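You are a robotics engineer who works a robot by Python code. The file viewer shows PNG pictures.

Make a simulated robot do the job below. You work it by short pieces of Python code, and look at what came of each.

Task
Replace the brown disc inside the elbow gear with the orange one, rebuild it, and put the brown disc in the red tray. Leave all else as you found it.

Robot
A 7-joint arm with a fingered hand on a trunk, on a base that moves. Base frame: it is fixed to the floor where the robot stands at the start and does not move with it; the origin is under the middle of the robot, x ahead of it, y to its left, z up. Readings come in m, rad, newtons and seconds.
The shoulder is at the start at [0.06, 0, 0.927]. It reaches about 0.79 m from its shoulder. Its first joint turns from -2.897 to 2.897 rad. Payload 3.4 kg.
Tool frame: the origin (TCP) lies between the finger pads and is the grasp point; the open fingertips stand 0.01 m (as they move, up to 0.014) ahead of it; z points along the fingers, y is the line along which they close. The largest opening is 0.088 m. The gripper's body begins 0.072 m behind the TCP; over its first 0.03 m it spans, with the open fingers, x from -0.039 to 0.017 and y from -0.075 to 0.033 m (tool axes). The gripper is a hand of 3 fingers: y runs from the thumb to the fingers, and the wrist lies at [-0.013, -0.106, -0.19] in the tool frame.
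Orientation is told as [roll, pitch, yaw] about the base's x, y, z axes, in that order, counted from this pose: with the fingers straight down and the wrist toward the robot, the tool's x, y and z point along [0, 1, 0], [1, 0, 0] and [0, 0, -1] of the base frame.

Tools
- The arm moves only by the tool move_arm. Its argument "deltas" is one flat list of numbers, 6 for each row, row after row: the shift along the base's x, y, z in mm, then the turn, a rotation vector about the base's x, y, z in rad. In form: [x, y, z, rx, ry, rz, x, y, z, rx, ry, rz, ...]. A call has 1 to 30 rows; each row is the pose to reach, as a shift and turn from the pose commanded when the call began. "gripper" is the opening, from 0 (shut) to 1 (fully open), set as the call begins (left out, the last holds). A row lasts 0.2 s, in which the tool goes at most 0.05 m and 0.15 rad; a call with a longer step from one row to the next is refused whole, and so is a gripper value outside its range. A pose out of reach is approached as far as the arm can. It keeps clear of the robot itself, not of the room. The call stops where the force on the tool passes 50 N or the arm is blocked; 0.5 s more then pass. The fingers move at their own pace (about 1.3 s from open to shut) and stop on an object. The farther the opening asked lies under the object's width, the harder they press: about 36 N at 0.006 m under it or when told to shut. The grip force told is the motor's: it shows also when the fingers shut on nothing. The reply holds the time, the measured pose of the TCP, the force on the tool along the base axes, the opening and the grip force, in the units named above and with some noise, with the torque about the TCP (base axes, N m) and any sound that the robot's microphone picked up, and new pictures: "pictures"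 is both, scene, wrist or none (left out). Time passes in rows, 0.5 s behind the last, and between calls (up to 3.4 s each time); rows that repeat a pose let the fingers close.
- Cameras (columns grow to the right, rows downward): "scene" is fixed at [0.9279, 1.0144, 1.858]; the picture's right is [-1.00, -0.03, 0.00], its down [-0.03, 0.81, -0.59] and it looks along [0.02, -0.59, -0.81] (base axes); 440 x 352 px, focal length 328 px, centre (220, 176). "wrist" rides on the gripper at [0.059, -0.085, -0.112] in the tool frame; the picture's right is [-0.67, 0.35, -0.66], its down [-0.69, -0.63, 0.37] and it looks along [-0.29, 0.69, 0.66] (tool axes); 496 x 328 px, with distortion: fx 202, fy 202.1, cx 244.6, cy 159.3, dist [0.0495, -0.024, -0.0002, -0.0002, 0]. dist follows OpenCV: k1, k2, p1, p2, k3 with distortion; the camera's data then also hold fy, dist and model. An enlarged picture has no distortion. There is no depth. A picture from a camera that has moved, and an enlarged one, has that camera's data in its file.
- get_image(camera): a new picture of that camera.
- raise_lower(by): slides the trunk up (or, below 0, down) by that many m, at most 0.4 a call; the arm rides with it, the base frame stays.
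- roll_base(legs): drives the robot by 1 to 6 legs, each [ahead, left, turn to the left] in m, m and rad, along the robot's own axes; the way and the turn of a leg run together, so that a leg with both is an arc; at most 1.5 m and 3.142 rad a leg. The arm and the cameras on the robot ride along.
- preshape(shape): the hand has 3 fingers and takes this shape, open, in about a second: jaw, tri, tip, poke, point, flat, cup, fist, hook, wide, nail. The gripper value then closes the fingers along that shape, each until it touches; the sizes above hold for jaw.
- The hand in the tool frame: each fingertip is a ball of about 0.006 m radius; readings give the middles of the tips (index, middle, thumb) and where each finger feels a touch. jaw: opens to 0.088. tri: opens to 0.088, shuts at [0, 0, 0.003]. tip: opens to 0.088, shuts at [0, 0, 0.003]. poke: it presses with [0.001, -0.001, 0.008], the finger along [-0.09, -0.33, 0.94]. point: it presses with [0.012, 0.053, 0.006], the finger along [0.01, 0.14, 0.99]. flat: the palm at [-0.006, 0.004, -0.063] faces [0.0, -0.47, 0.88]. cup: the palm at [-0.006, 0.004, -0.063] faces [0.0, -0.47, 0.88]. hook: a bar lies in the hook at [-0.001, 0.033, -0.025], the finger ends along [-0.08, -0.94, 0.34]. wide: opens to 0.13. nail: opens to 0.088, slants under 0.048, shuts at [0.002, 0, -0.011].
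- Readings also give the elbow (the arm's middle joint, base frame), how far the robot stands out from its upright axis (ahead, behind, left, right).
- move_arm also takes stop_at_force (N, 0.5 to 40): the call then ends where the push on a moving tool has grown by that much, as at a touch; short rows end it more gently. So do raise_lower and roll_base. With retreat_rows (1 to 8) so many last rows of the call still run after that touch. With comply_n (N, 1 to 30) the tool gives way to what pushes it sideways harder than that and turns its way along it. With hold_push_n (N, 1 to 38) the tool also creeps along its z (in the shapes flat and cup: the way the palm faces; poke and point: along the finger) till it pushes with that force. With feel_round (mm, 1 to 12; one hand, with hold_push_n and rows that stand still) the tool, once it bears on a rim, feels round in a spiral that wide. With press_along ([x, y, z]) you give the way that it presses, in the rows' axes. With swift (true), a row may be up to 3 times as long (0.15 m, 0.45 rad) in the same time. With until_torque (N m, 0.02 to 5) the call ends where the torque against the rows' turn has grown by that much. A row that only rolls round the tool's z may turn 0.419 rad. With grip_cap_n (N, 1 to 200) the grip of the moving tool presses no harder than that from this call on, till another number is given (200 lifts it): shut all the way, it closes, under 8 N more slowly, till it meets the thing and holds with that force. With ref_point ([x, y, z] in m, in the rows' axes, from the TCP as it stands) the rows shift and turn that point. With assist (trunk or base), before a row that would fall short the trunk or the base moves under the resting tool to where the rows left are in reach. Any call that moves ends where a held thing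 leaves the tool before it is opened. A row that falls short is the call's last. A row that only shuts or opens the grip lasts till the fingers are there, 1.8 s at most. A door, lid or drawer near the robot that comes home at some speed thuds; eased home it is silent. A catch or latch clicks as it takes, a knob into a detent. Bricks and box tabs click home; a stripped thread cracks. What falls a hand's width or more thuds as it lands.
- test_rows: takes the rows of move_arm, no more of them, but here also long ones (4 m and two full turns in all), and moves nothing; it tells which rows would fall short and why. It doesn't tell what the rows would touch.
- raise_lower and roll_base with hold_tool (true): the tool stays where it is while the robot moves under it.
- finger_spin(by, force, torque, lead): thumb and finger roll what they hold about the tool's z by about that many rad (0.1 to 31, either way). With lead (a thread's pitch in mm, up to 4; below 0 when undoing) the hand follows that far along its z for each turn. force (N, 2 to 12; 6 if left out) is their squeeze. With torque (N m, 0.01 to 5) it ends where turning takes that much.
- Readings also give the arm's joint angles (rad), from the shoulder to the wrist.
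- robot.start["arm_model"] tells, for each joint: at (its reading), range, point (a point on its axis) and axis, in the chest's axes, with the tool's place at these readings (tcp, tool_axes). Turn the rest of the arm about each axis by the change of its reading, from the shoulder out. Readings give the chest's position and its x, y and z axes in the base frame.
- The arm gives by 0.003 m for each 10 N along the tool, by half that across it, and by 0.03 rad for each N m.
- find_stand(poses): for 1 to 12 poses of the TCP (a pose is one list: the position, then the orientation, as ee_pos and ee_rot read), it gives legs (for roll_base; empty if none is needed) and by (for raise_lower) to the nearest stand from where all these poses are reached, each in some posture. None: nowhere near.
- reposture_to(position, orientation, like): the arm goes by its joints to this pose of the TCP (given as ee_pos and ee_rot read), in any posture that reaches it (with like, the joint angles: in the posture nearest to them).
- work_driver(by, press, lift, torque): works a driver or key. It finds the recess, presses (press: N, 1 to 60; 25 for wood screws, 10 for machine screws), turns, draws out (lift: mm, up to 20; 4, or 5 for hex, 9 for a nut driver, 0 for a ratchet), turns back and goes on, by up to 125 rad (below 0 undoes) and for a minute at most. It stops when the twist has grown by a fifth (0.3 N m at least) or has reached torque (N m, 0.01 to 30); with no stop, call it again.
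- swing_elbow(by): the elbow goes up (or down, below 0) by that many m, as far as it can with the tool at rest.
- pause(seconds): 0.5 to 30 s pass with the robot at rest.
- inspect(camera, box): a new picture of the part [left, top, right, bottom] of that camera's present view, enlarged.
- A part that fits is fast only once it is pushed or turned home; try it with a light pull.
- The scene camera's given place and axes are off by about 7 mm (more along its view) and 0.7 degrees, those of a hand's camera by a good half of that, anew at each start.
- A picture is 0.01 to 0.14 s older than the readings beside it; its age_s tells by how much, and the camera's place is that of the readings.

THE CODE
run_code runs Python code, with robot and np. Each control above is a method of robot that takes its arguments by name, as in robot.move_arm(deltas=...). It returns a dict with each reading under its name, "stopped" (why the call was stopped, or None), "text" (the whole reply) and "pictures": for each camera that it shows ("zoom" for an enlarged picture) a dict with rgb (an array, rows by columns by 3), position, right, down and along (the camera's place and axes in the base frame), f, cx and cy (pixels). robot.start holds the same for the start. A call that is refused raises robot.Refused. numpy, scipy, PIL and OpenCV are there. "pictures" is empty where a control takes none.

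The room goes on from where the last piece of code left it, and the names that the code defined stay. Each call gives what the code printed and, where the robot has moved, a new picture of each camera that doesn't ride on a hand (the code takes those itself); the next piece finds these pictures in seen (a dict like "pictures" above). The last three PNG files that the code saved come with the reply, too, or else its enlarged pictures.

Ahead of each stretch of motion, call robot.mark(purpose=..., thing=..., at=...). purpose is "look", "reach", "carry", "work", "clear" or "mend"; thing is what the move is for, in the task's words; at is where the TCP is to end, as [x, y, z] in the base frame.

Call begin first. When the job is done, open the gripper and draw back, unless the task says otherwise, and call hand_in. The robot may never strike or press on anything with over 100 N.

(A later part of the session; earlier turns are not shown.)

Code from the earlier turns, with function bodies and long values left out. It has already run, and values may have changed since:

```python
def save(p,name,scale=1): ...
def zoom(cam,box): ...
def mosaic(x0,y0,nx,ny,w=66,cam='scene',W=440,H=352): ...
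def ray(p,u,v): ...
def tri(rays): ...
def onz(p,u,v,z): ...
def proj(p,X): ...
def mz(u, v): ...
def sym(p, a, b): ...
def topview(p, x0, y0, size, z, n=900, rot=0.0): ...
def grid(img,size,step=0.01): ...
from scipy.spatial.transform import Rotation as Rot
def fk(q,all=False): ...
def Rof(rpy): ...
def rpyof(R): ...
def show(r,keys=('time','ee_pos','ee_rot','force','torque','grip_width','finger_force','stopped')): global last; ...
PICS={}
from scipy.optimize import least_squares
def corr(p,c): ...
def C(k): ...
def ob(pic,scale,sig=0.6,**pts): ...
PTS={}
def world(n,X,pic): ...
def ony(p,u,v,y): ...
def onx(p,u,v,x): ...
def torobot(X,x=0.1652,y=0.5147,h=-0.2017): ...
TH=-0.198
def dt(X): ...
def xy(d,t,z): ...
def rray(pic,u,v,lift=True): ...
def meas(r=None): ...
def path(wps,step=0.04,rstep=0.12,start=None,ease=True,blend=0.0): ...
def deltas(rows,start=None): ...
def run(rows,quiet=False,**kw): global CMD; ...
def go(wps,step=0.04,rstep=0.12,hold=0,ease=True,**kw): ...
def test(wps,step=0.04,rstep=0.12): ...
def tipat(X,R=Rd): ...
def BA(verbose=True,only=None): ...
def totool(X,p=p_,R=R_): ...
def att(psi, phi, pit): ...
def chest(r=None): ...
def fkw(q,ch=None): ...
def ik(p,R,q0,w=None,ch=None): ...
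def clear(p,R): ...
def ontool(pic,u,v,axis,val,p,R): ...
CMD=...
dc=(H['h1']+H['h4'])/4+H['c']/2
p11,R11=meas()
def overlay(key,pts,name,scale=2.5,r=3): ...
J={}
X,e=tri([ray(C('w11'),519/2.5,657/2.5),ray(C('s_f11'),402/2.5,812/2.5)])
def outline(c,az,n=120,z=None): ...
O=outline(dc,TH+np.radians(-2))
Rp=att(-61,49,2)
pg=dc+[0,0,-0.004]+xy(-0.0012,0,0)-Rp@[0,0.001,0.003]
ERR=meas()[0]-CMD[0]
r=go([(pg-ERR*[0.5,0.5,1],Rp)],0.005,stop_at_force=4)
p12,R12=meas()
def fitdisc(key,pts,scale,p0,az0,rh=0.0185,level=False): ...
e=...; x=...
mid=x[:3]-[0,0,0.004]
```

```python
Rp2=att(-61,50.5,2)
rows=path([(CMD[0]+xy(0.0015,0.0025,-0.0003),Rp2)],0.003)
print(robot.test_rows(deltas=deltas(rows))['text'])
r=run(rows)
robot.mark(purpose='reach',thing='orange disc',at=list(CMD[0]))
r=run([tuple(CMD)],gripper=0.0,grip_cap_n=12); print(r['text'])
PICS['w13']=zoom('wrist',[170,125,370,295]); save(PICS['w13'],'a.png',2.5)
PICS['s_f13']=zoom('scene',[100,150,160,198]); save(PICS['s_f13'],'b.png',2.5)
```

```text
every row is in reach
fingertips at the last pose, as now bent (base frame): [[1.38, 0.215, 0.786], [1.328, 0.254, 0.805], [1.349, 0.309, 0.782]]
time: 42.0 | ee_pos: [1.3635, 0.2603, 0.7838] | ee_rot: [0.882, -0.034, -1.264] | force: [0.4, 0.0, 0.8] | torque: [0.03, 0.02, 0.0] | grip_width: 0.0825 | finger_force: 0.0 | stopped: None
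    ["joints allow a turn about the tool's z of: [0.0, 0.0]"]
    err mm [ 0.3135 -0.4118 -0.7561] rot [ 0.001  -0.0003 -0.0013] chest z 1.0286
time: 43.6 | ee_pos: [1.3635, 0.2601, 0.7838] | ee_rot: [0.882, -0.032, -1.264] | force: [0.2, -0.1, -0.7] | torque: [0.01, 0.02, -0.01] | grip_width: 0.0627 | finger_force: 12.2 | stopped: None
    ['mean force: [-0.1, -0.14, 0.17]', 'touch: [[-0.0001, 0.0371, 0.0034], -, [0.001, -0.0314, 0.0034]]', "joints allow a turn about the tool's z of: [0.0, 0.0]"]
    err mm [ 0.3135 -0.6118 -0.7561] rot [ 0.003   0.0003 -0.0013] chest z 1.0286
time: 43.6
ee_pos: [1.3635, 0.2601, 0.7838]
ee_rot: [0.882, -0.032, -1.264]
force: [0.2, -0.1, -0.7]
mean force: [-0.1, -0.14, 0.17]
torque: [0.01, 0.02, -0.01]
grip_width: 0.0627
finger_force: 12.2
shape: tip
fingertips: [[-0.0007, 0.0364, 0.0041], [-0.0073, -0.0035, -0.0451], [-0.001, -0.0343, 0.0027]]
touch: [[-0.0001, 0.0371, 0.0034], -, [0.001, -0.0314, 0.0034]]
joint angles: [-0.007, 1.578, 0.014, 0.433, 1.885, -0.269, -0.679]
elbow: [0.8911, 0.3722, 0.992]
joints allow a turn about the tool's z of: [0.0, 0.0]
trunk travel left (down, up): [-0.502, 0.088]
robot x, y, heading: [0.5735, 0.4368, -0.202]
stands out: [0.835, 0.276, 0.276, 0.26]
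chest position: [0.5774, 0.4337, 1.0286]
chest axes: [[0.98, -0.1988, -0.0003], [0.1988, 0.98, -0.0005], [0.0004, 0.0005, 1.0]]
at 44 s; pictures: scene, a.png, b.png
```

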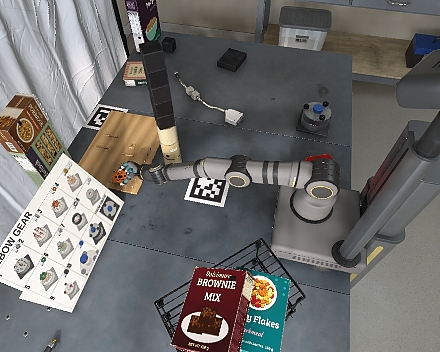

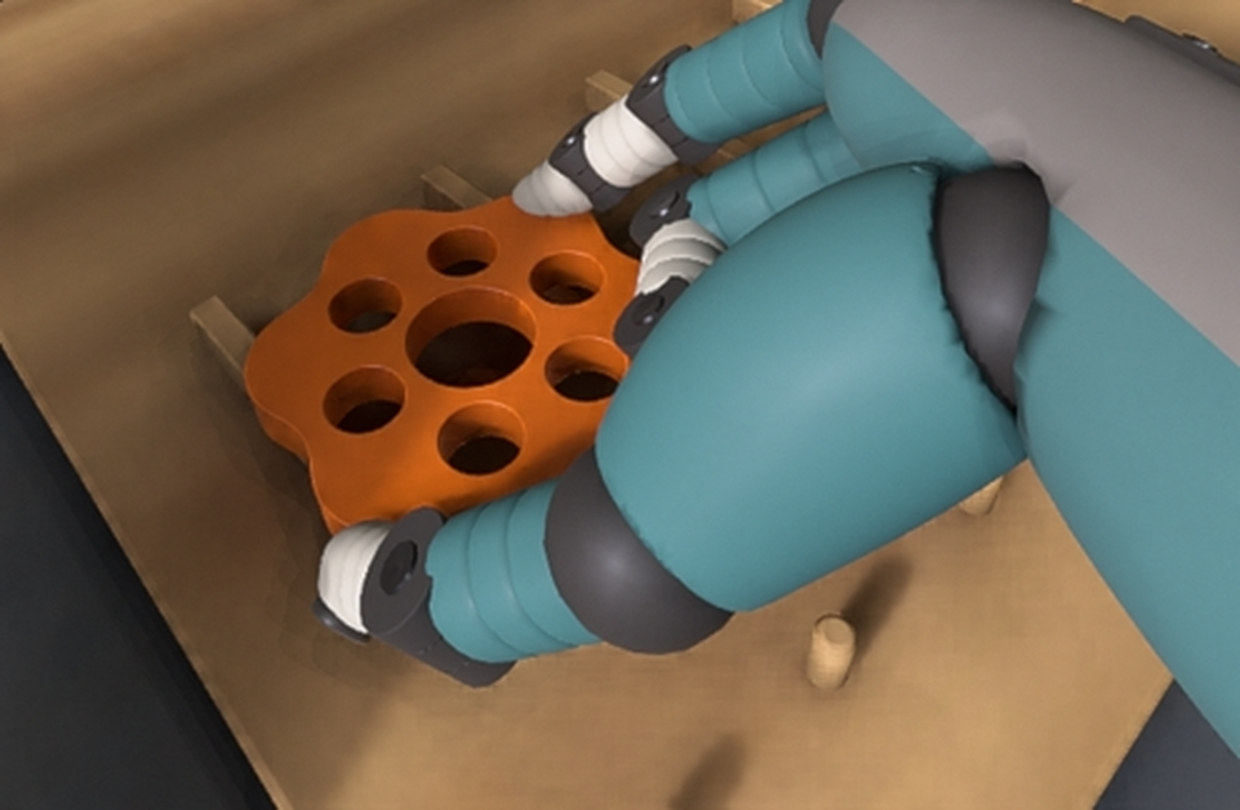

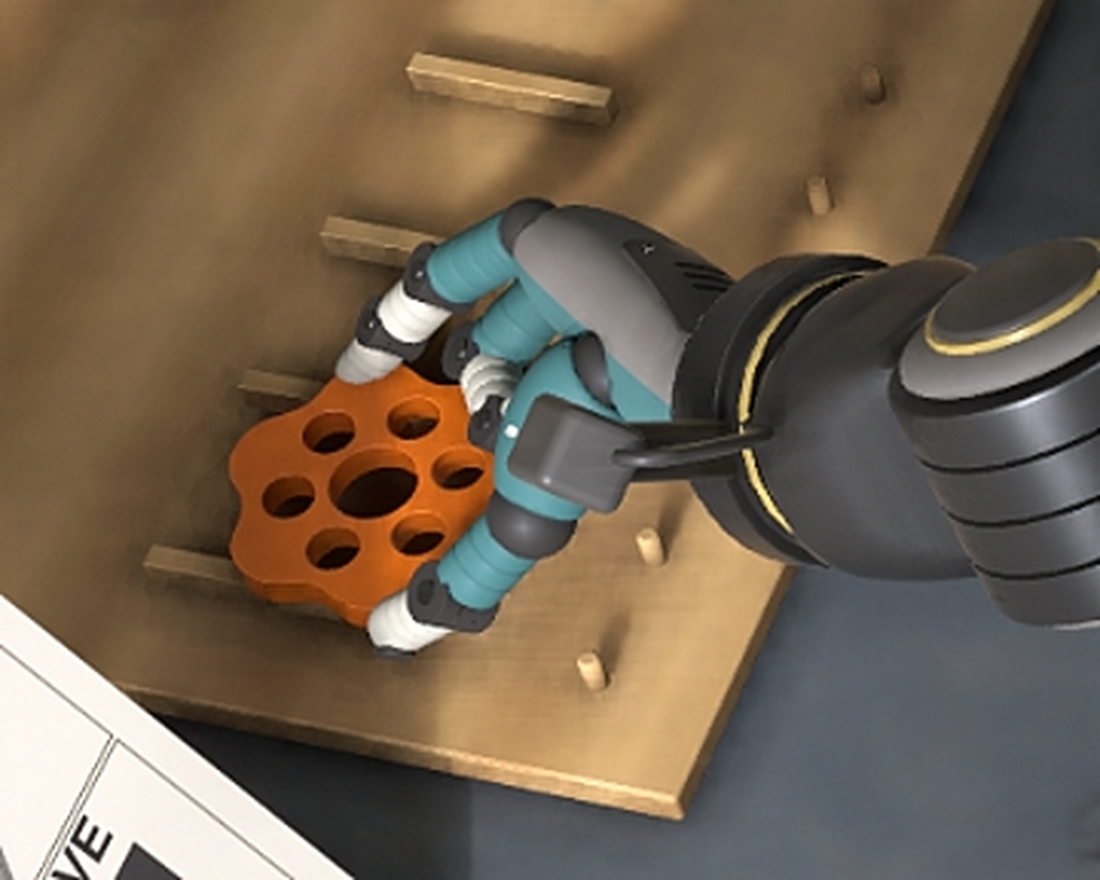

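```python
robot.mark(purpose='carry',thing='orange disc',at=list(CMD[0]+xy(-0.008,0,0.022)))
r=go([(CMD[0]+xy(-0.001,0,0.008),Rp2),(CMD[0]+xy(-0.008,0,0.022),Rp2)],0.007); print(r['fingertips'])
PICS['w14']=zoom('wrist',[170,125,370,295]); save(PICS['w14'],'a.png',2.5)
PICS['s_f14']=zoom('scene',[100,150,160,198]); save(PICS['s_f14'],'b.png',2.5)
```

```text
time: 45.1 | ee_pos: [1.3545, 0.2632, 0.806] | ee_rot: [0.882, -0.034, -1.264] | force: [-0.8, 0.8, -0.7] | torque: [-0.01, 0.05, 0.02] | grip_width: 0.0627 | finger_force: 11.8 | stopped: None
    ['touch: [[0.0002, 0.0371, 0.0038], -, [0.0008, -0.0312, 0.0024]]', "joints allow a turn about the tool's z of: [0.349, 0.0]"]
    err mm [-0.8429  0.9145 -0.5561] rot [ 0.001  -0.0003 -0.0013] chest z 1.0286
[[-0.0007, 0.0364, 0.0041], [-0.0066, -0.0019, -0.0498], [-0.001, -0.0343, 0.0027]]
at 45 s; pictures: scene, a.png, b.png
```

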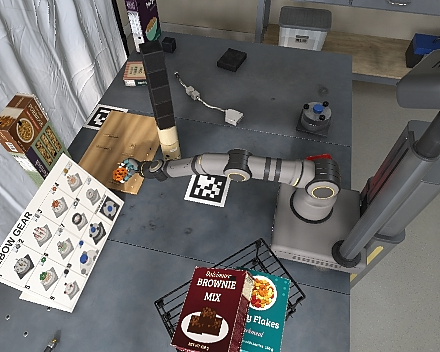

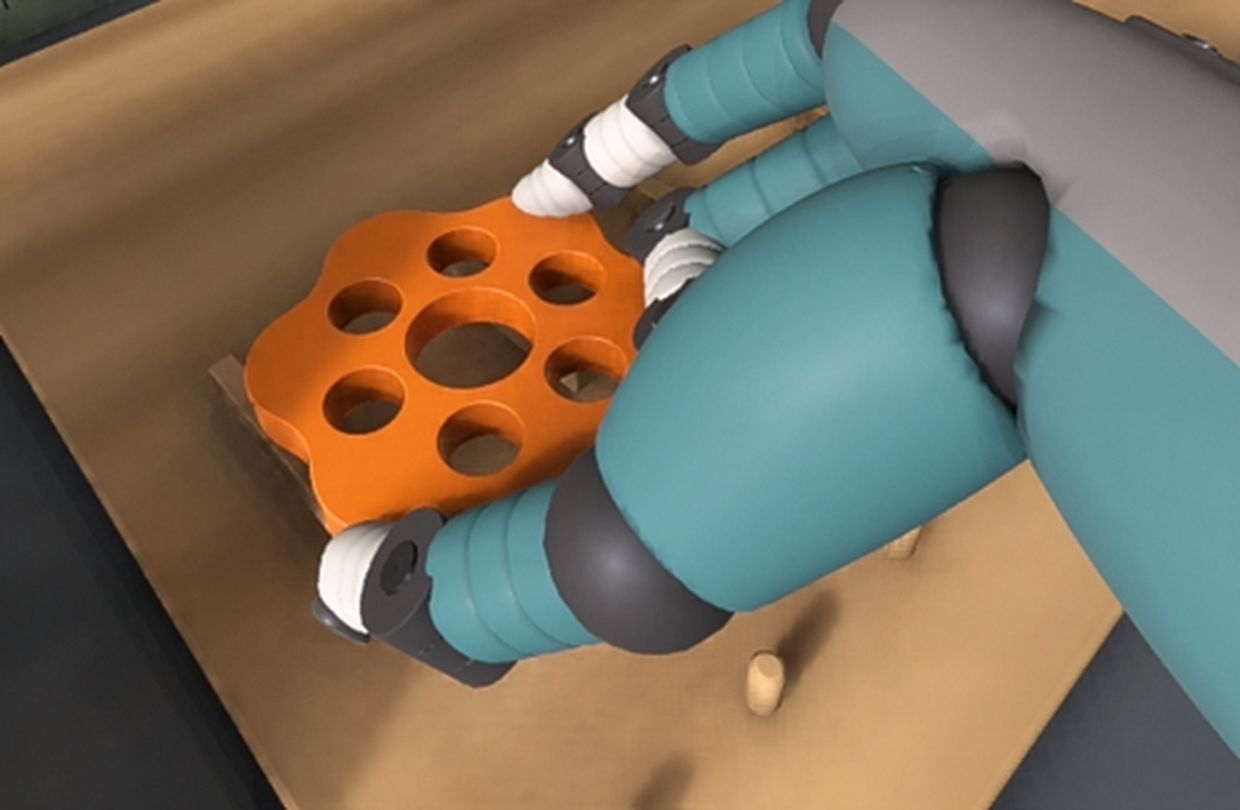

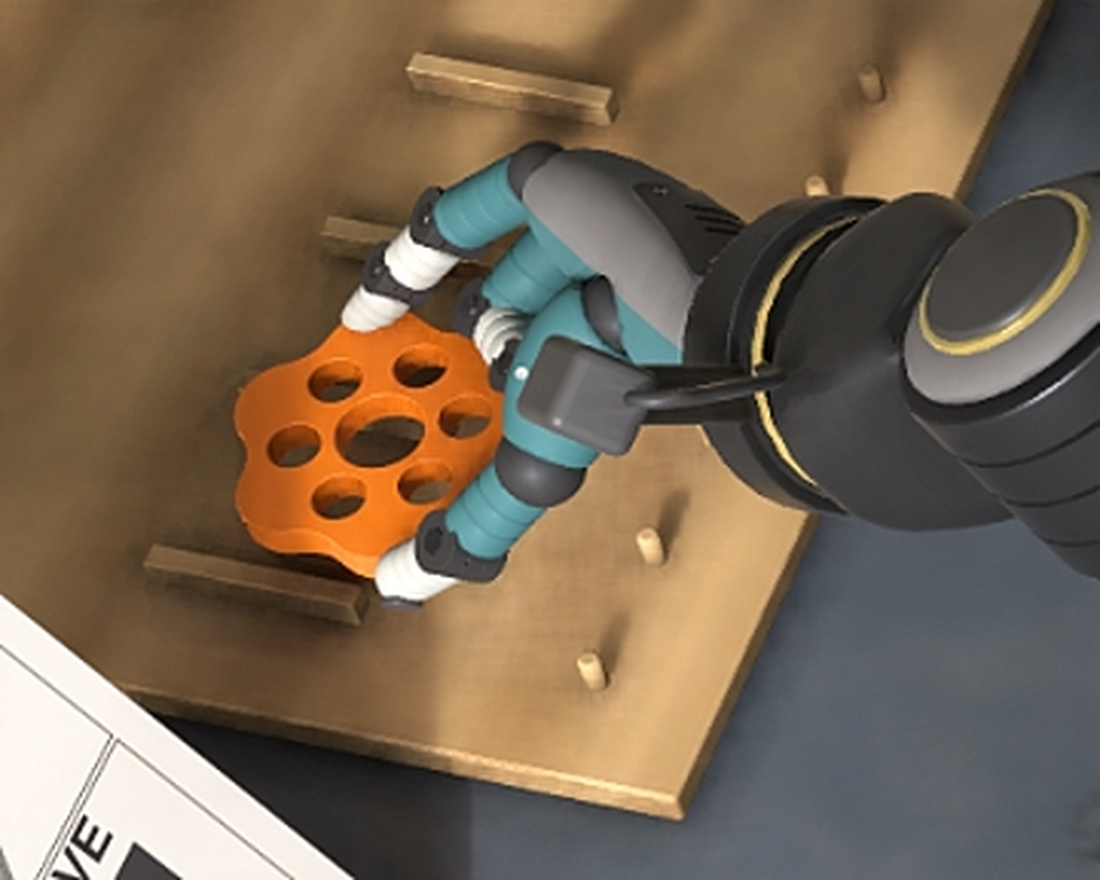

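```python
HP=np.array([[0,0.058,0],[-0.012,0.06,-0.03],[-0.024,0.05,-0.07],[-0.039,0.033,-0.072],[-0.039,-0.075,-0.072],[-0.039,0.033,-0.1],[-0.05,-0.07,-0.14],[-0.05,-0.106,-0.19],[-0.013,-0.07,-0.21],[0.07,-0.085,-0.112]])
wps=[(xy(1.235,0.55,0.845),Rp2),(xy(1.185,0.585,0.88),Rp2),(xy(1.15,0.595,0.905),Rp2)]
print([round(clear(*x),3) for x in path(wps,0.025)])
t=test(wps,0.025)
if 'fall short' not in t['text'] and min(clear(*x) for x in path(wps,0.025))>0.03:
    robot.mark(purpose='carry',thing='orange disc',at=list(xy(0.66,-0.15,0.77)))
    r=go(wps,0.025); print(r['joint angles'],dt(r['elbow']))
    z=zoom('scene',[110,110,290,255]); save(z,'a.png',2.5)
    print(min(clear(CMD[0]+xy(-s,0,0),CMD[1]) for s in np.arange(0,0.3,0.01)))
```

```text
[np.float64(0.063), np.float64(0.056), np.float64(0.05), np.float64(0.048), np.float64(0.05), np.float64(0.056), np.float64(0.062), np.float64(0.067), np.float64(0.071)]
9 every row is in reach
fingertips at the last pose, as now bent (base frame): [[1.258, 0.324, 0.904], [1.203, 0.347, 0.931], [1.236, 0.391, 0.902]]
time: 47.3 | ee_pos: [1.2418, 0.3584, 0.9044] | ee_rot: [0.884, -0.034, -1.266] | force: [-1.1, -0.8, 0.0] | torque: [0.02, 0.03, -0.02] | grip_width: 0.0624 | finger_force: 11.9 | stopped: None
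    ['touch: [[-0.0001, 0.0367, 0.003], -, [0.0008, -0.0307, 0.0033]]', "joints allow a turn about the tool's z of: [0.0, -5.934]"]
    err mm [-2.773   1.2403 -0.6   ] rot [ 0.0017 -0.0022 -0.0033] chest z 1.0286
[-0.403, 0.679, -0.271, 1.723, 1.019, -0.37, 0.49] [0.7183 0.603  1.2093]
0.06960565124687773
at 47 s; pictures: scene, a.png
```

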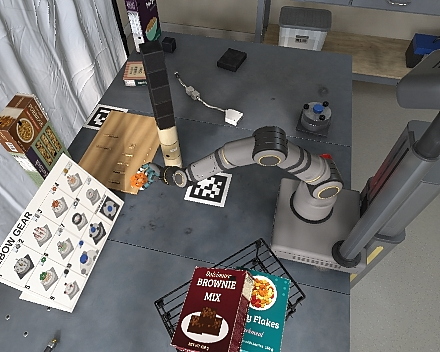

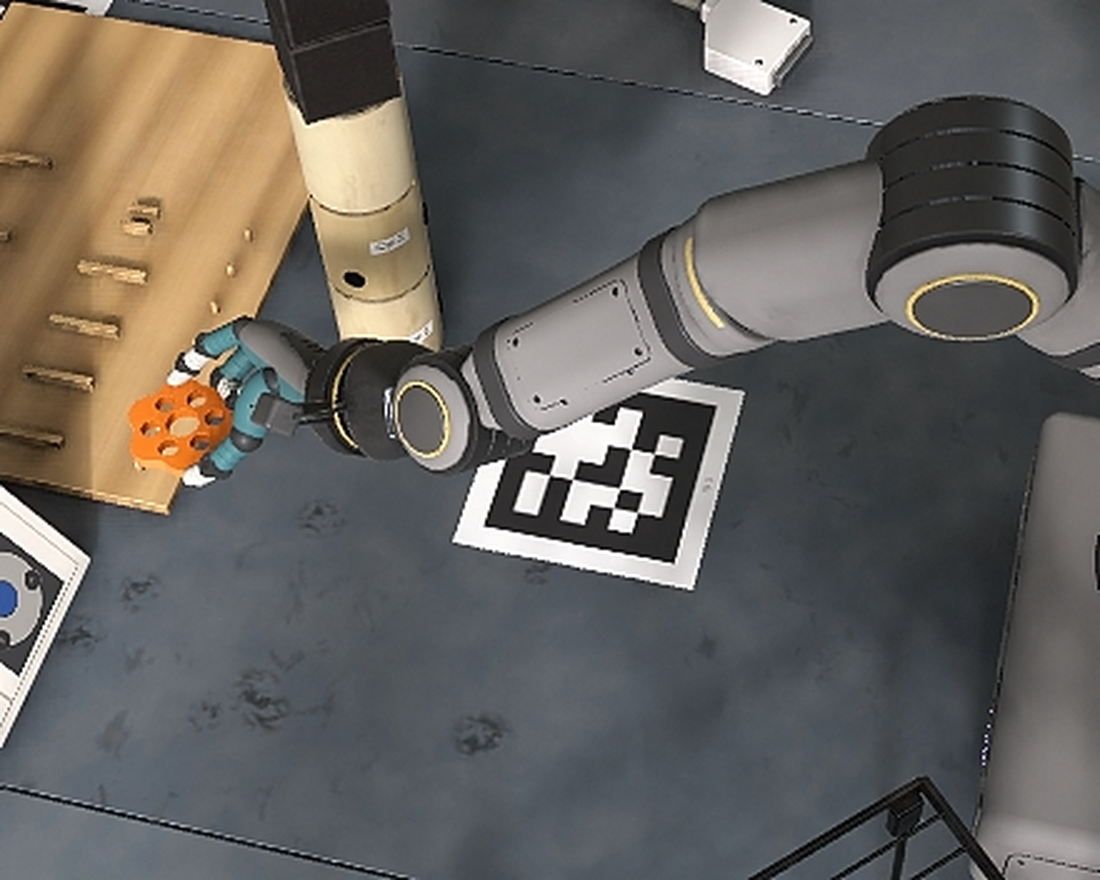

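```python
robot.mark(purpose='carry',thing='orange disc',at=list(xy(0.69,0.015,0.905)))
r=robot.roll_base(legs=[[-0.32,0,0],[-0.135,-0.58,0]]); show(r); print(dt(r['chest position']),r['robot x, y, heading'],dt(r['ee_pos']),r['joint angles'])
CMD=list(meas())
PICS['w15']=robot.get_image(camera='wrist')['pictures']['wrist']; save(PICS['w15'],'a.png',2.5)
PICS['s_15']=zoom('scene',[245,70,355,158]); save(PICS['s_15'],'b.png',2.5)
```

```text
time: 52.5 | ee_pos: [0.6893, -0.1204, 0.9044] | ee_rot: [0.88, -0.034, -1.253] | force: [0.7, 0.3, 0.1] | torque: [-0.03, -0.04, -0.01] | grip_width: 0.0624 | finger_force: 12.0 | stopped: None
    ['touch: [[-0.0003, 0.0368, 0.0037], -, [0.0002, -0.031, 0.0028]]']
[ 0.0325 -0.0455  1.0285] [0.0246, -0.059, -0.19] [0.6995 0.0175 0.9044] [-0.403, 0.679, -0.271, 1.721, 1.021, -0.368, 0.489]
at 53 s; pictures: scene, a.png, b.png
```

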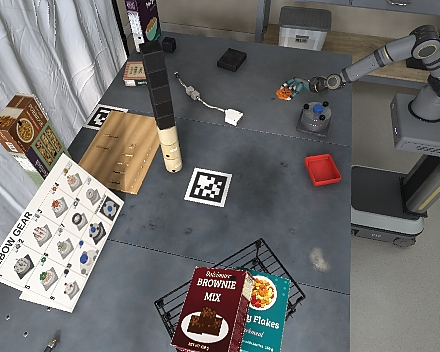

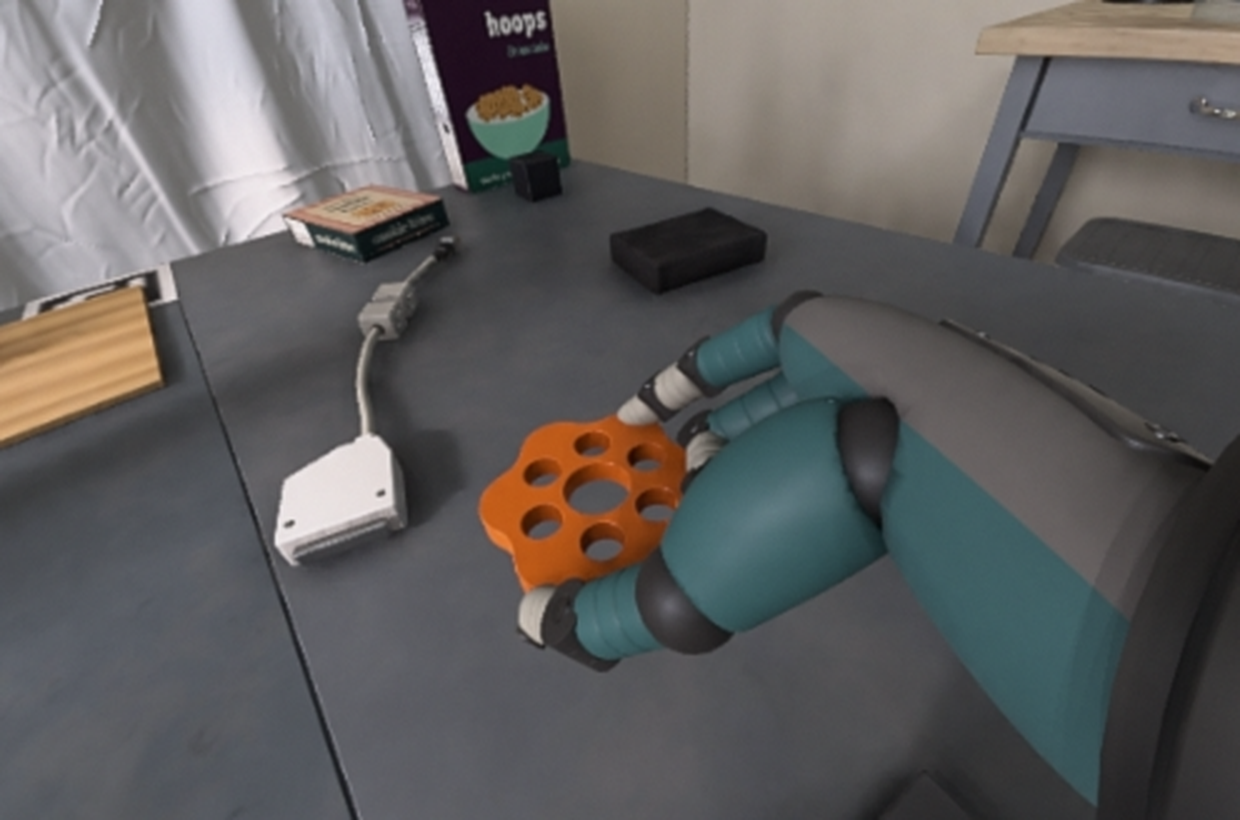

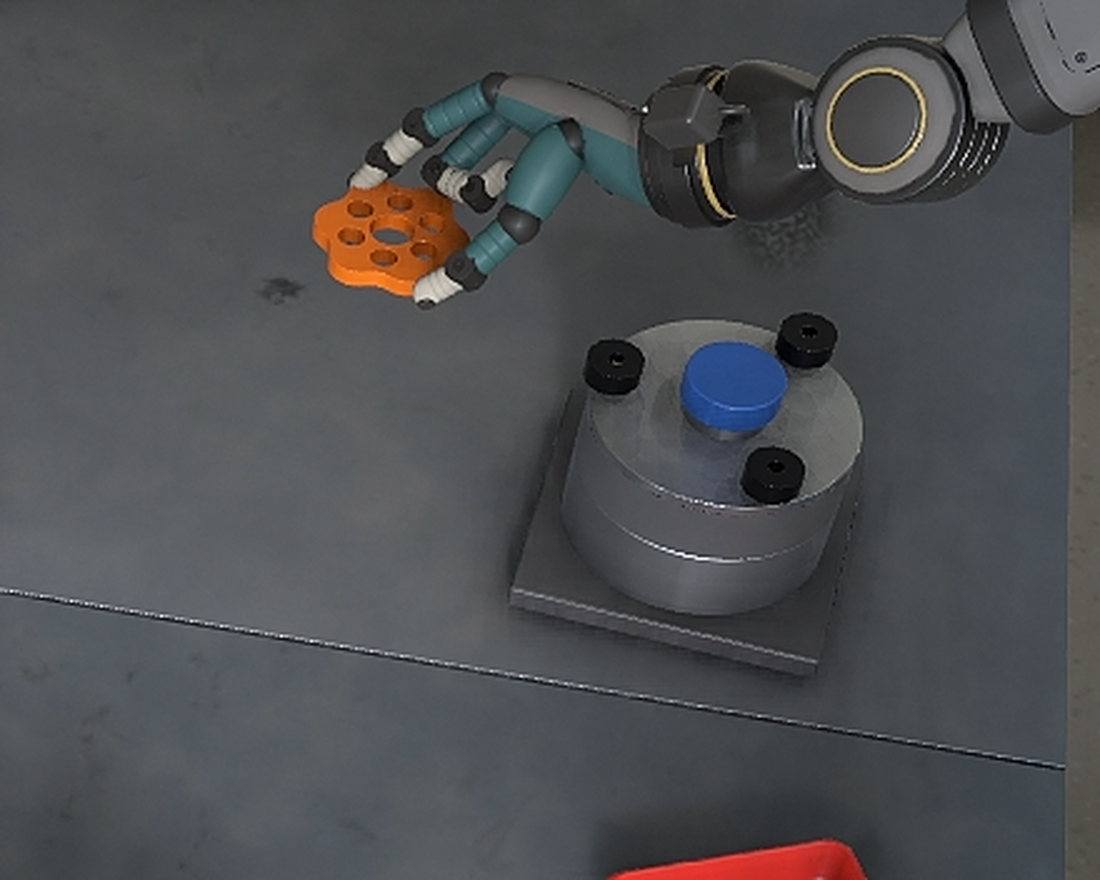

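```python
Rs=att(-61,50,-0.5)
po=xy(0.665,-0.17,0.785)
robot.mark(purpose='carry',thing='orange disc',at=list(xy(0.665,-0.17,0.771)))
r=go([(xy(0.685,-0.11,0.89),Rs),(xy(0.667,-0.165,0.82),Rs),(po,Rs)],0.035)
r=go([(xy(0.665,-0.17,0.766),Rs)],0.003,stop_at_force=3); print(dt(r['ee_pos']),r['fingertips'])
PICS['s_16']=zoom('scene',[260,58,330,114]); save(PICS['s_16'],'b.png',2.5)
```

```text
time: 54.9 | ee_pos: [0.618, -0.2979, 0.7862] | ee_rot: [0.876, 0.012, -1.261] | force: [-0.2, -0.1, 0.3] | torque: [0.02, -0.01, -0.01] | grip_width: 0.0619 | finger_force: 12.0 | stopped: None
    ['touch: [[-0.0001, 0.037, 0.0036], -, [0.0014, -0.0305, 0.0039]]', "joints allow a turn about the tool's z of: [2.269, -2.618]"]
    err mm [-0.5667 -0.4101  1.2   ] rot [ 0.0041 -0.0022  0.0016] chest z 1.0285
time: 57.2 | ee_pos: [0.618, -0.2978, 0.7704] | ee_rot: [0.876, 0.011, -1.261] | force: [-0.1, -0.5, 1.8] | torque: [-0.04, -0.04, -0.01] | grip_width: 0.0619 | finger_force: 12.1 | stopped: stopped in row 8: the force on the tool changed by as much as was asked; the commanded pose now lies on the row's line, as far along as the tool got
    ['touch: [[-0.0003, 0.037, 0.0026], -, [0.0011, -0.0315, 0.0027]]', "joints allow a turn about the tool's z of: [2.269, -2.443]", "stopped in row 8: the force on the tool changed by as much as was asked; the commanded pose now lies on the row's line, as far along as the tool got"]
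[ 0.6645 -0.1704  0.7704] [[-0.0007, 0.0364, 0.0041], [-0.0066, -0.0019, -0.0498], [0.0002, -0.0343, 0.0033]]
at 57 s; pictures: scene, b.png
```

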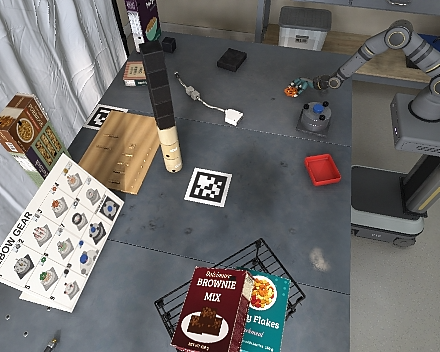

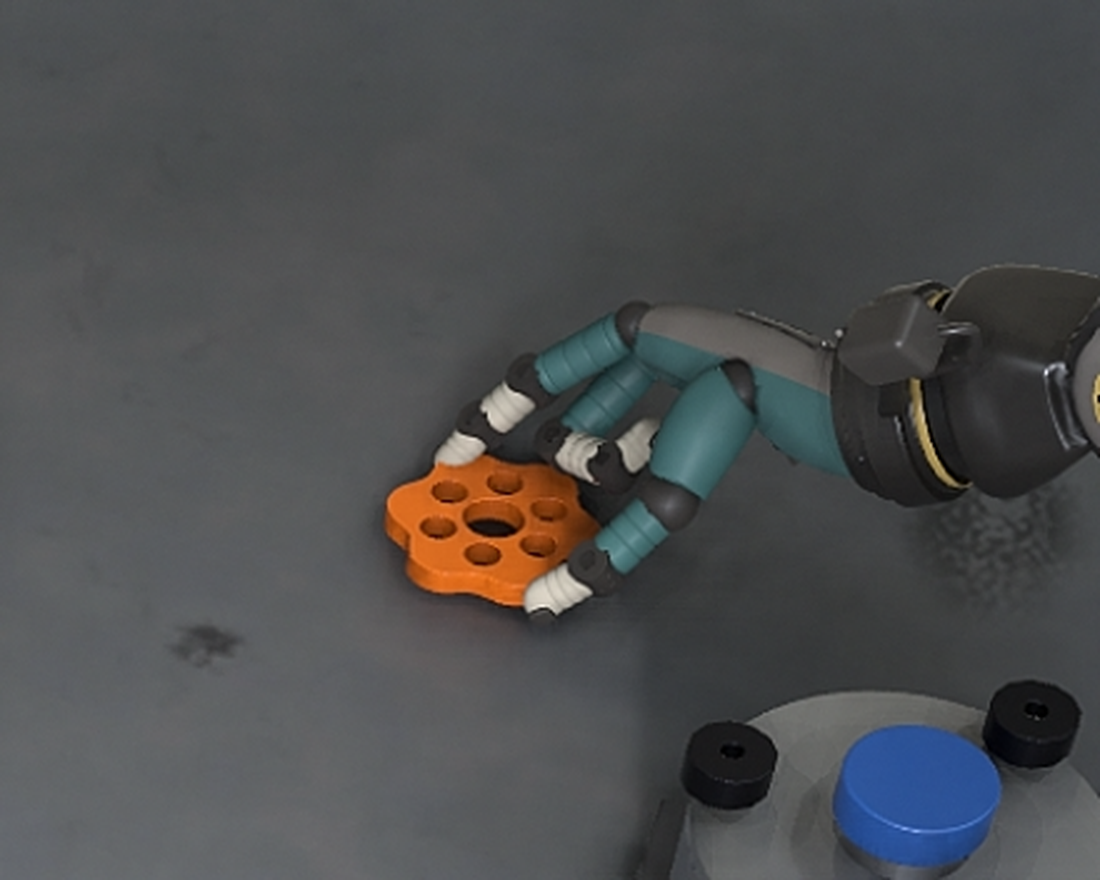

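```python
def up(az): return att(az,0,0)
G=(PTS['nutA']+PTS['nutB']+PTS['nutC'])/3; print(dt(G))
robot.mark(purpose='clear',thing='orange disc',at=list(CMD[0]+[0,0,0.04]))
p0=CMD[0].copy()
rows=[(p0+[0,0,0.0005],Rs)]*3+path([(p0+xy(-0.004,0,0.02),Rs)],0.012)
r=run(rows,gripper=1.0)
RA=up(23.5)
hov=np.r_[G[:2],0.895]
robot.mark(purpose='reach',thing='blue cap of the elbow gear',at=[G[0],G[1],0.861])
wps=[(xy(0.64,-0.15,0.86),att(-42,38,0)),(xy(0.58,-0.05,0.915),att(-5,14,0)),(hov,RA)]
t=test(wps)
r=go(wps,gripper=0.68); print(r['joint angles'],r['fingertips'])
PICS['w17']=robot.get_image(camera='wrist')['pictures']['wrist']; save(PICS['w17'],'a.png',2.5)
PICS['s_17']=zoom('scene',[270,70,350,134]); save(PICS['s_17'],'b.png',2.5)
```

```text
[0.5426 0.0279 0.8597]
time: 58.7 | ee_pos: [0.6125, -0.2977, 0.7891] | ee_rot: [0.876, 0.012, -1.261] | force: [0.1, -0.7, -0.3] | torque: [0.01, -0.03, -0.02] | grip_width: 0.0838 | finger_force: 0.1 | stopped: None
    ["joints allow a turn about the tool's z of: [2.443, -2.618]"]
    err mm [-1.5782 -0.6868 -1.3   ] rot [ 0.0041 -0.0022  0.0016] chest z 1.0285
16 every row is in reach
fingertips at the last pose, as now bent (base frame): [[0.584, -0.069, 0.891], [0.535, -0.088, 0.933], [0.488, -0.091, 0.892]]
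time: 62.4 | ee_pos: [0.5361, -0.0796, 0.8928] | ee_rot: [-0.001, -0.002, 0.215] | force: [0.1, 0.9, -0.1] | torque: [0.04, 0.01, 0.0] | grip_width: 0.0633 | finger_force: 0.1 | stopped: None
    ["joints allow a turn about the tool's z of: [3.142, -2.443]"]
    err mm [-1.3804 -0.2146 -2.2   ] rot [-0.0006 -0.0022  0.0028] chest z 1.0285
[0.953, 0.586, 1.161, 2.033, -0.949, 0.335, 0.393] [[-0.0007, 0.036, 0.0038], [-0.0069, -0.0025, -0.0387], [0.0009, -0.0374, 0.0028]]
at 62 s; pictures: scene, a.png, b.png
```

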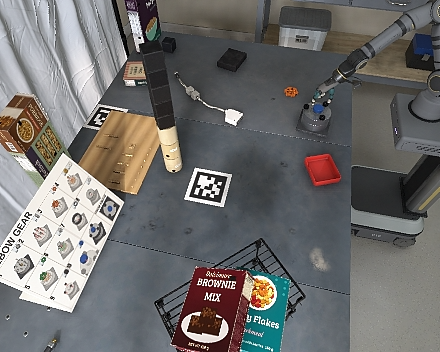

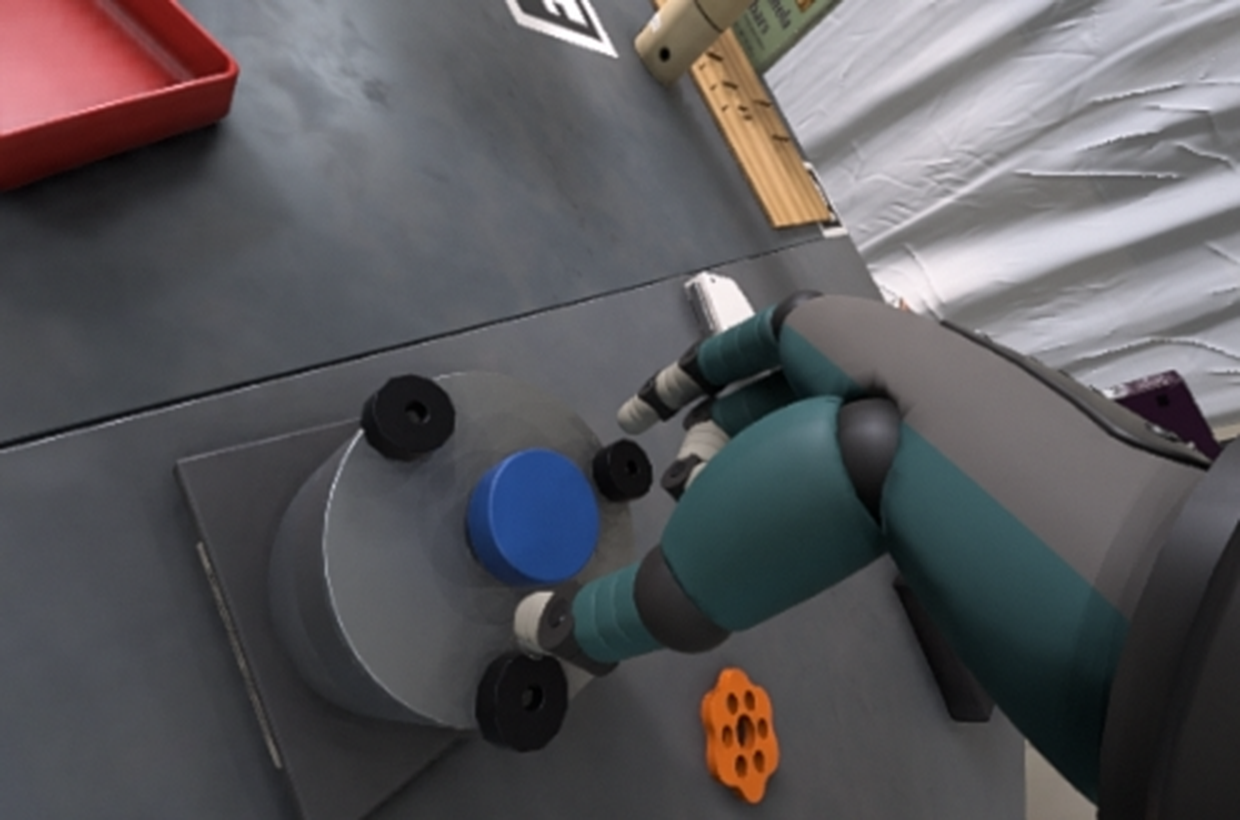

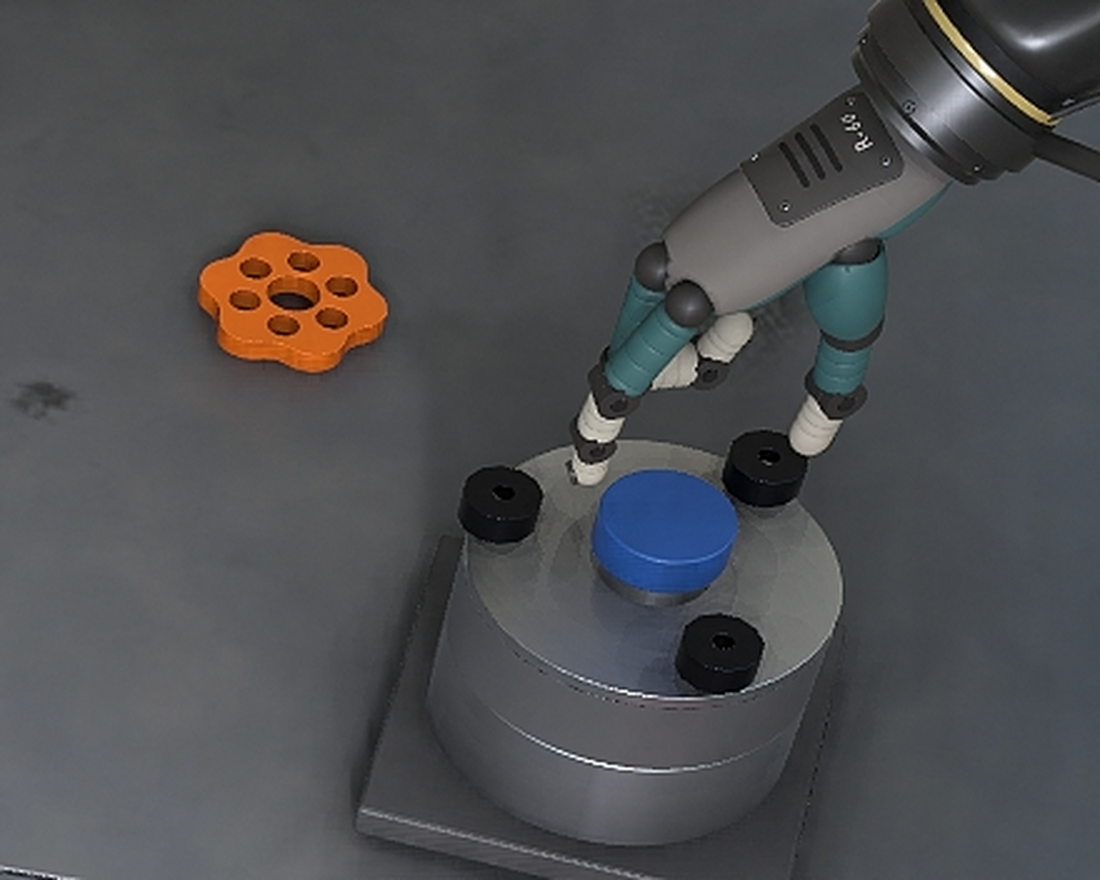

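```python
PICS['w17_g']=zoom('wrist',[100,140,280,310]); save(PICS['w17_g'],'a.png',2.5)
PICS['w17_n1']=zoom('wrist',[135,140,275,235]); save(PICS['w17_n1'],'b.png',2.5)
PICS['w17_n2']=zoom('wrist',[175,228,320,326]); save(PICS['w17_n2'],'c.png',2.5)
```

```text
at 62 s; pictures: a.png, b.png, c.png
```

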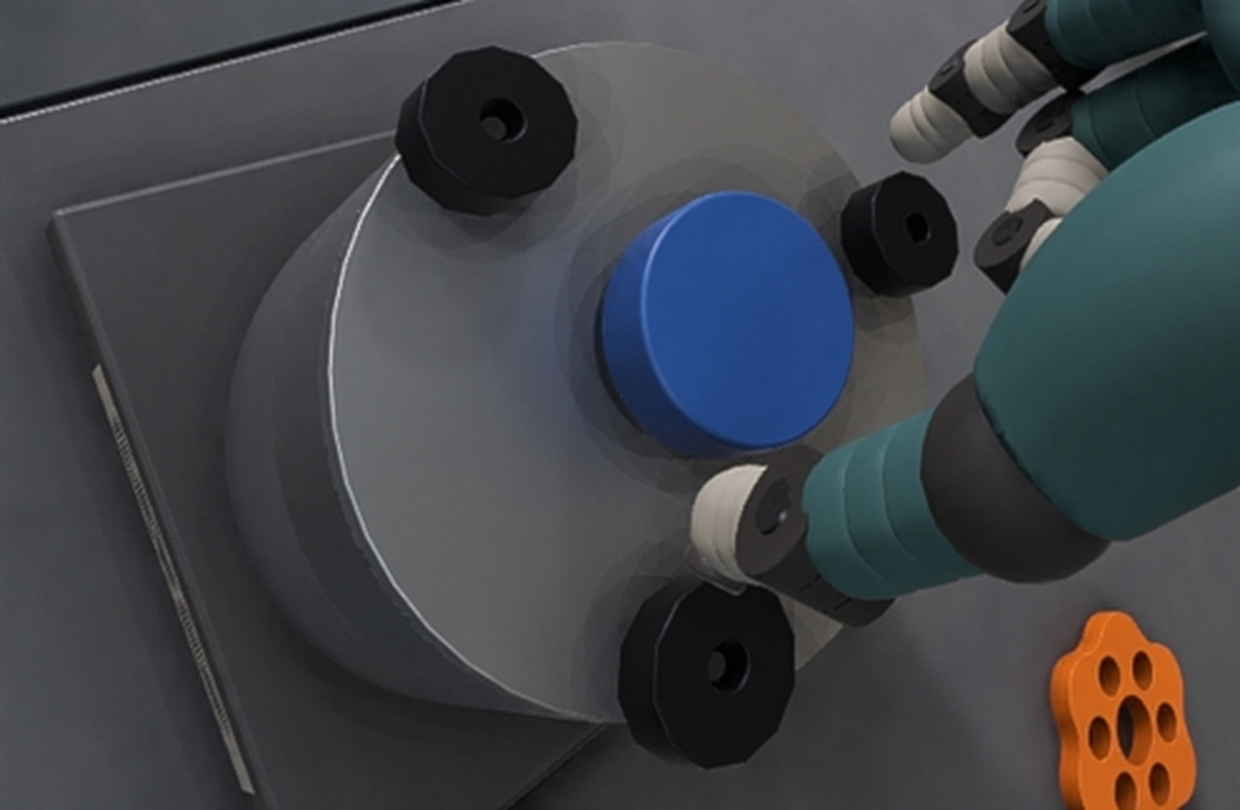

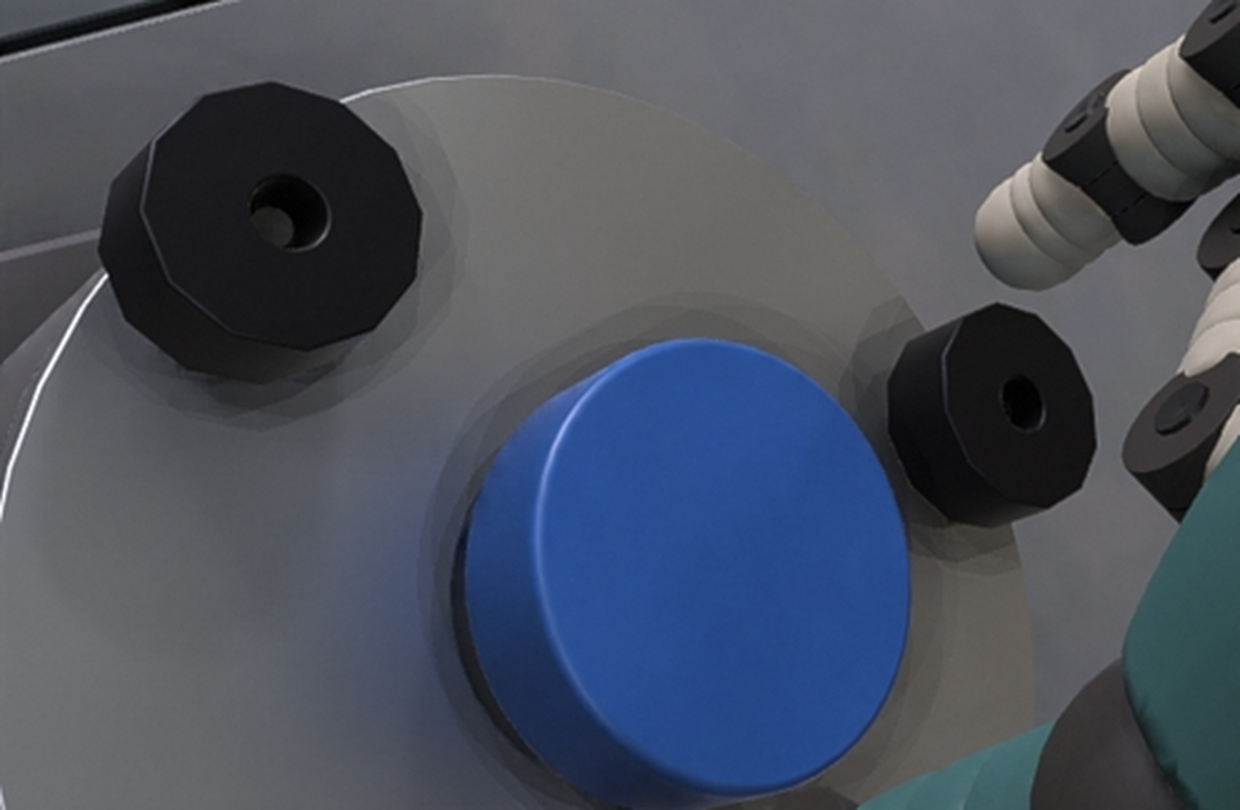

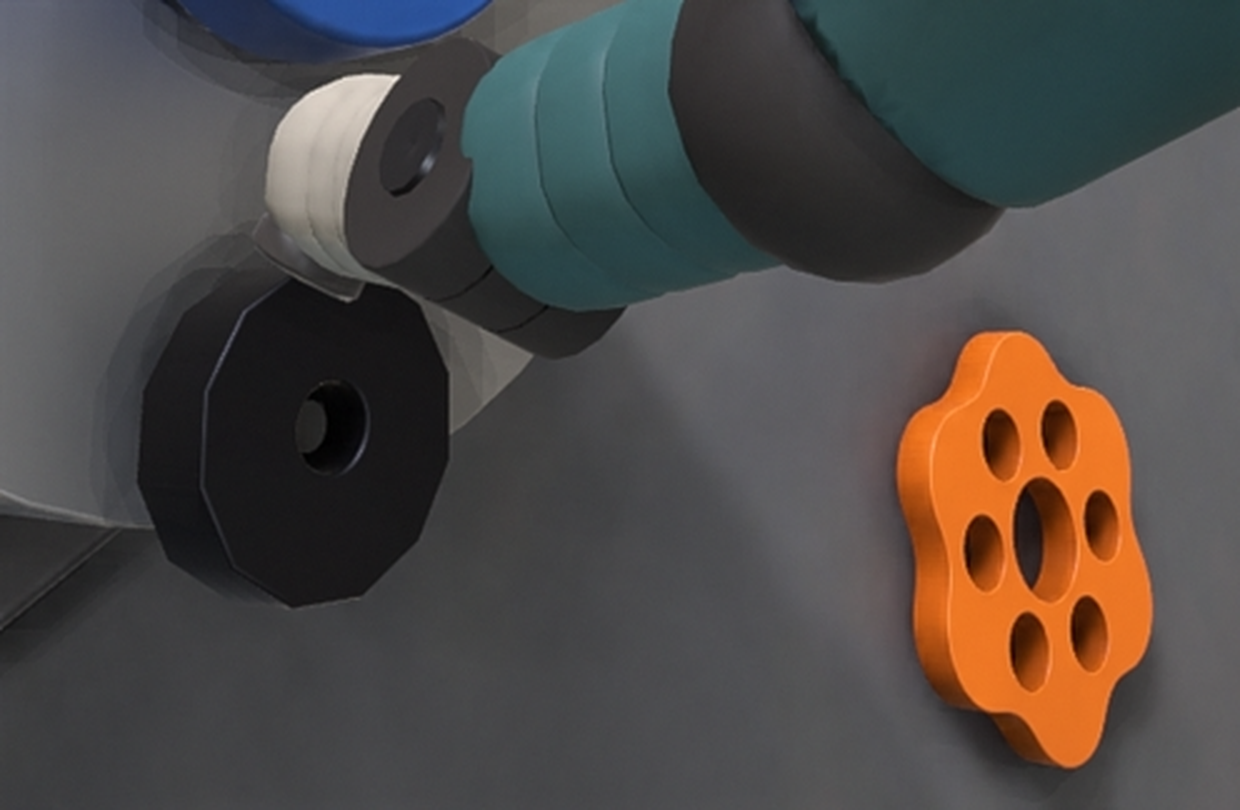

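```python
ob('w17_n1',2.5,nutA=(290,212),nutB=(1024,402)); ob('w17_n2',2.5,nutC=(333,427),o2c=(1045,539),o2a=(1001,444),o2b=(1089,633))
ob('w17_g',2.5,plate1=(56,215))
ob('w17',2.5,0.5,bNR=(775,226),bFR=(830,219))
ob('s_17',2.5,nutA=(723,641),nutB=(504,492),nutC=(769,456),o2c=(293,292),o2a=(245,298),o2b=(342,286))
zt=BA(only=['nutA','nutB','nutC','o2c','o2a','o2b','plate1','plate2','plate3'])
G=(PTS['nutA']+PTS['nutB']+PTS['nutC'])/3; print('G',G,dt(G),[np.linalg.norm(PTS[k]-G) for k in ('nutA','nutB','nutC')])
def circ(c,r,z=None,n=72,a0=0,a1=2*np.pi):
    a=np.linspace(a0,a1,n,endpoint=False); return np.c_[c[0]+r*np.cos(a),c[1]+r*np.sin(a),0*a+(c[2] if z is None else z)]
def fitcirc(obs,c0,r0,fixz=None,fixxy=None):
    # obs: list of (pic,scale,[(u,v)...]) on one horizontal circle
    rays=[(ray(C(k),u/s,v/s)) for k,s,L in obs for u,v in L]
    def res(x):
        z=x[2] if fixz is None else fixz
        c=x[:2] if fixxy is None else np.array(fixxy)
        return [np.linalg.norm((o+d*(z-o[2])/d[2])[:2]-c)-x[3] for o,d in rays]
    s=least_squares(res,np.r_[c0,r0],x_scale=0.001); x=s.x
    if fixz is not None: x[2]=fixz
    if fixxy is not None: x[:2]=fixxy
    return x,np.abs(s.fun).max()
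print('cap top',fitcirc([('w17_n1',2.5,[(700,339),(800,372),(909,580),(850,740),(745,792),(600,700),(541,540),(575,410)]),('s_17',2.5,[(667,470),(738,515),(667,565),(597,517)])],G,0.02))
print('lid top',fitcirc([('w17_g',2.5,[(600,42),(720,62),(830,140),(921,360),(331,370),(355,225),(365,535),(480,672),(585,718)]),('s_17',2.5,[(630,440),(843,580),(680,697),(560,672),(480,600)])],G-[0,0,0.01],0.06))
print('nutA top',fitcirc([('w17_n1',2.5,[(272,82),(340,98),(397,148),(422,215),(415,280),(375,329),(305,350),(230,334),(170,280),(143,210),(153,142),(203,97)])],PTS['nutA'],0.013,fixz=PTS['nutA'][2]))
print('nutA hole',fitcirc([('w17_n1',2.5,[(250,205),(285,173),(330,215),(298,251)])],PTS['nutA'],0.003,fixz=PTS['nutA'][2]))
print('nutA bottom',fitcirc([('w17_n1',2.5,[(99,243),(110,182),(125,315),(185,367),(262,383)])],PTS['nutA']-[0,0,0.01],0.013,fixxy=PTS['nutA'][:2]))
print('cap bottom',fitcirc([('w17_n1',2.5,[(466,570),(480,500),(480,660),(530,745)]),('s_17',2.5,[(660,592),(610,575),(715,578)])],G,0.02,fixxy=G[:2]))
print('ring bottom',fitcirc([('s_17',2.5,[(655,771),(560,750),(490,700),(740,755)]),('w17_g',2.5,[(274,420),(300,570),(290,300)])],G-[0,0,0.04],0.06,fixxy=G[:2]))
for k,s,u,v,n in [('w17_n1',2.5,273,228,'nutA'),('w17_n2',2.5,310,428,'nutC')]:
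    o,d=ray(C(k),u/s,v/s); print('stud top',tri([(o,d),(PTS[n],np.array([0,0,1.]))]))
```

```text
w [-0.0014 -0.      0.0031 -0.0072  0.0072  0.0028] [0.0008 0.0007 0.0013 0.0013 0.0016 0.0016]
s [ 0.004   0.0008 -0.0099 -0.0054 -0.0084  0.004 ] [0.0023 0.0029 0.0018 0.0022 0.0016 0.0008]
table 0.7623052992018854 0.0011406371195619134
nutA [ 0.5267 -0.0289  0.8602] dt [0.5221 0.0752 0.8602] [0.0011 0.0008 0.0011]
nutB [ 0.5873 -0.0956  0.8606] dt [0.5947 0.0218 0.8606] [0.0011 0.0008 0.0012]
nutC [ 0.4993 -0.1148  0.8605] dt [ 0.5121 -0.0144  0.8605] [0.0011 0.0008 0.0012]
o2a [ 0.637  -0.2962  0.7575] dt [ 0.6828 -0.1652  0.7575] [0.0012 0.0013 0.0016]
o2b [ 0.6057 -0.3015  0.7841] dt [ 0.6532 -0.1765  0.7841] [0.0012 0.0013 0.0015]
o2c [ 0.6212 -0.3005  0.7704] dt [ 0.6682 -0.1724  0.7704] [0.0012 0.0013 0.0015]
plate1 [0.493  0.0064 0.7763] dt [0.4821 0.1032 0.7763] [0.0012 0.0009 0.0012]
plate2 [ 0.6244 -0.0368  0.7744] dt [0.6195 0.0867 0.7744] [0.0011 0.0013 0.0016]
plate3 [ 0.5817 -0.1667  0.7774] dt [ 0.6031 -0.049   0.7774] [0.004  0.001  0.0037]
res ('w3', 'tag2') [3.3852 1.1335]
res ('s_17', 'o2a') [ 0.0726 19.2377]
res ('s_17', 'o2b') [  0.0018 -16.6904]
G [ 0.5378 -0.0798  0.8604] [0.543  0.0276 0.8604] [np.float64(0.05202689424247326), np.float64(0.05201234987731509), np.float64(0.052067096976634294)]
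cap top (array([ 0.5389, -0.0802,  0.8657,  0.0218]), np.float64(0.0015241611250945246))
lid top (array([ 0.5385, -0.08  ,  0.8445,  0.0601]), np.float64(0.0008635480917508279))
nutA top (array([ 0.5276, -0.0295,  0.8602,  0.0129]), np.float64(0.0002560981859904797))
nutA hole (array([ 0.5276, -0.0295,  0.8602,  0.0037]), np.float64(5.301483099356052e-05))
nutA bottom (array([ 0.5267, -0.0289,  0.851 ,  0.0127]), np.float64(0.0005460937968506836))
cap bottom (array([ 0.5378, -0.0798,  0.8514,  0.0201]), np.float64(0.0008148597150624895))
ring bottom (array([ 0.5378, -0.0798,  0.8124,  0.0595]), np.float64(0.0017259884247413648))
stud top (array([ 0.5268, -0.0293,  0.8575]), [np.float64(0.00036279363090289344), np.float64(0.0003627936309028885)])
stud top (array([ 0.4992, -0.1149,  0.8587]), [np.float64(7.559578357232852e-05), np.float64(7.55957835723316e-05)])
at 62 s; pictures: none, as the robot has not moved
```

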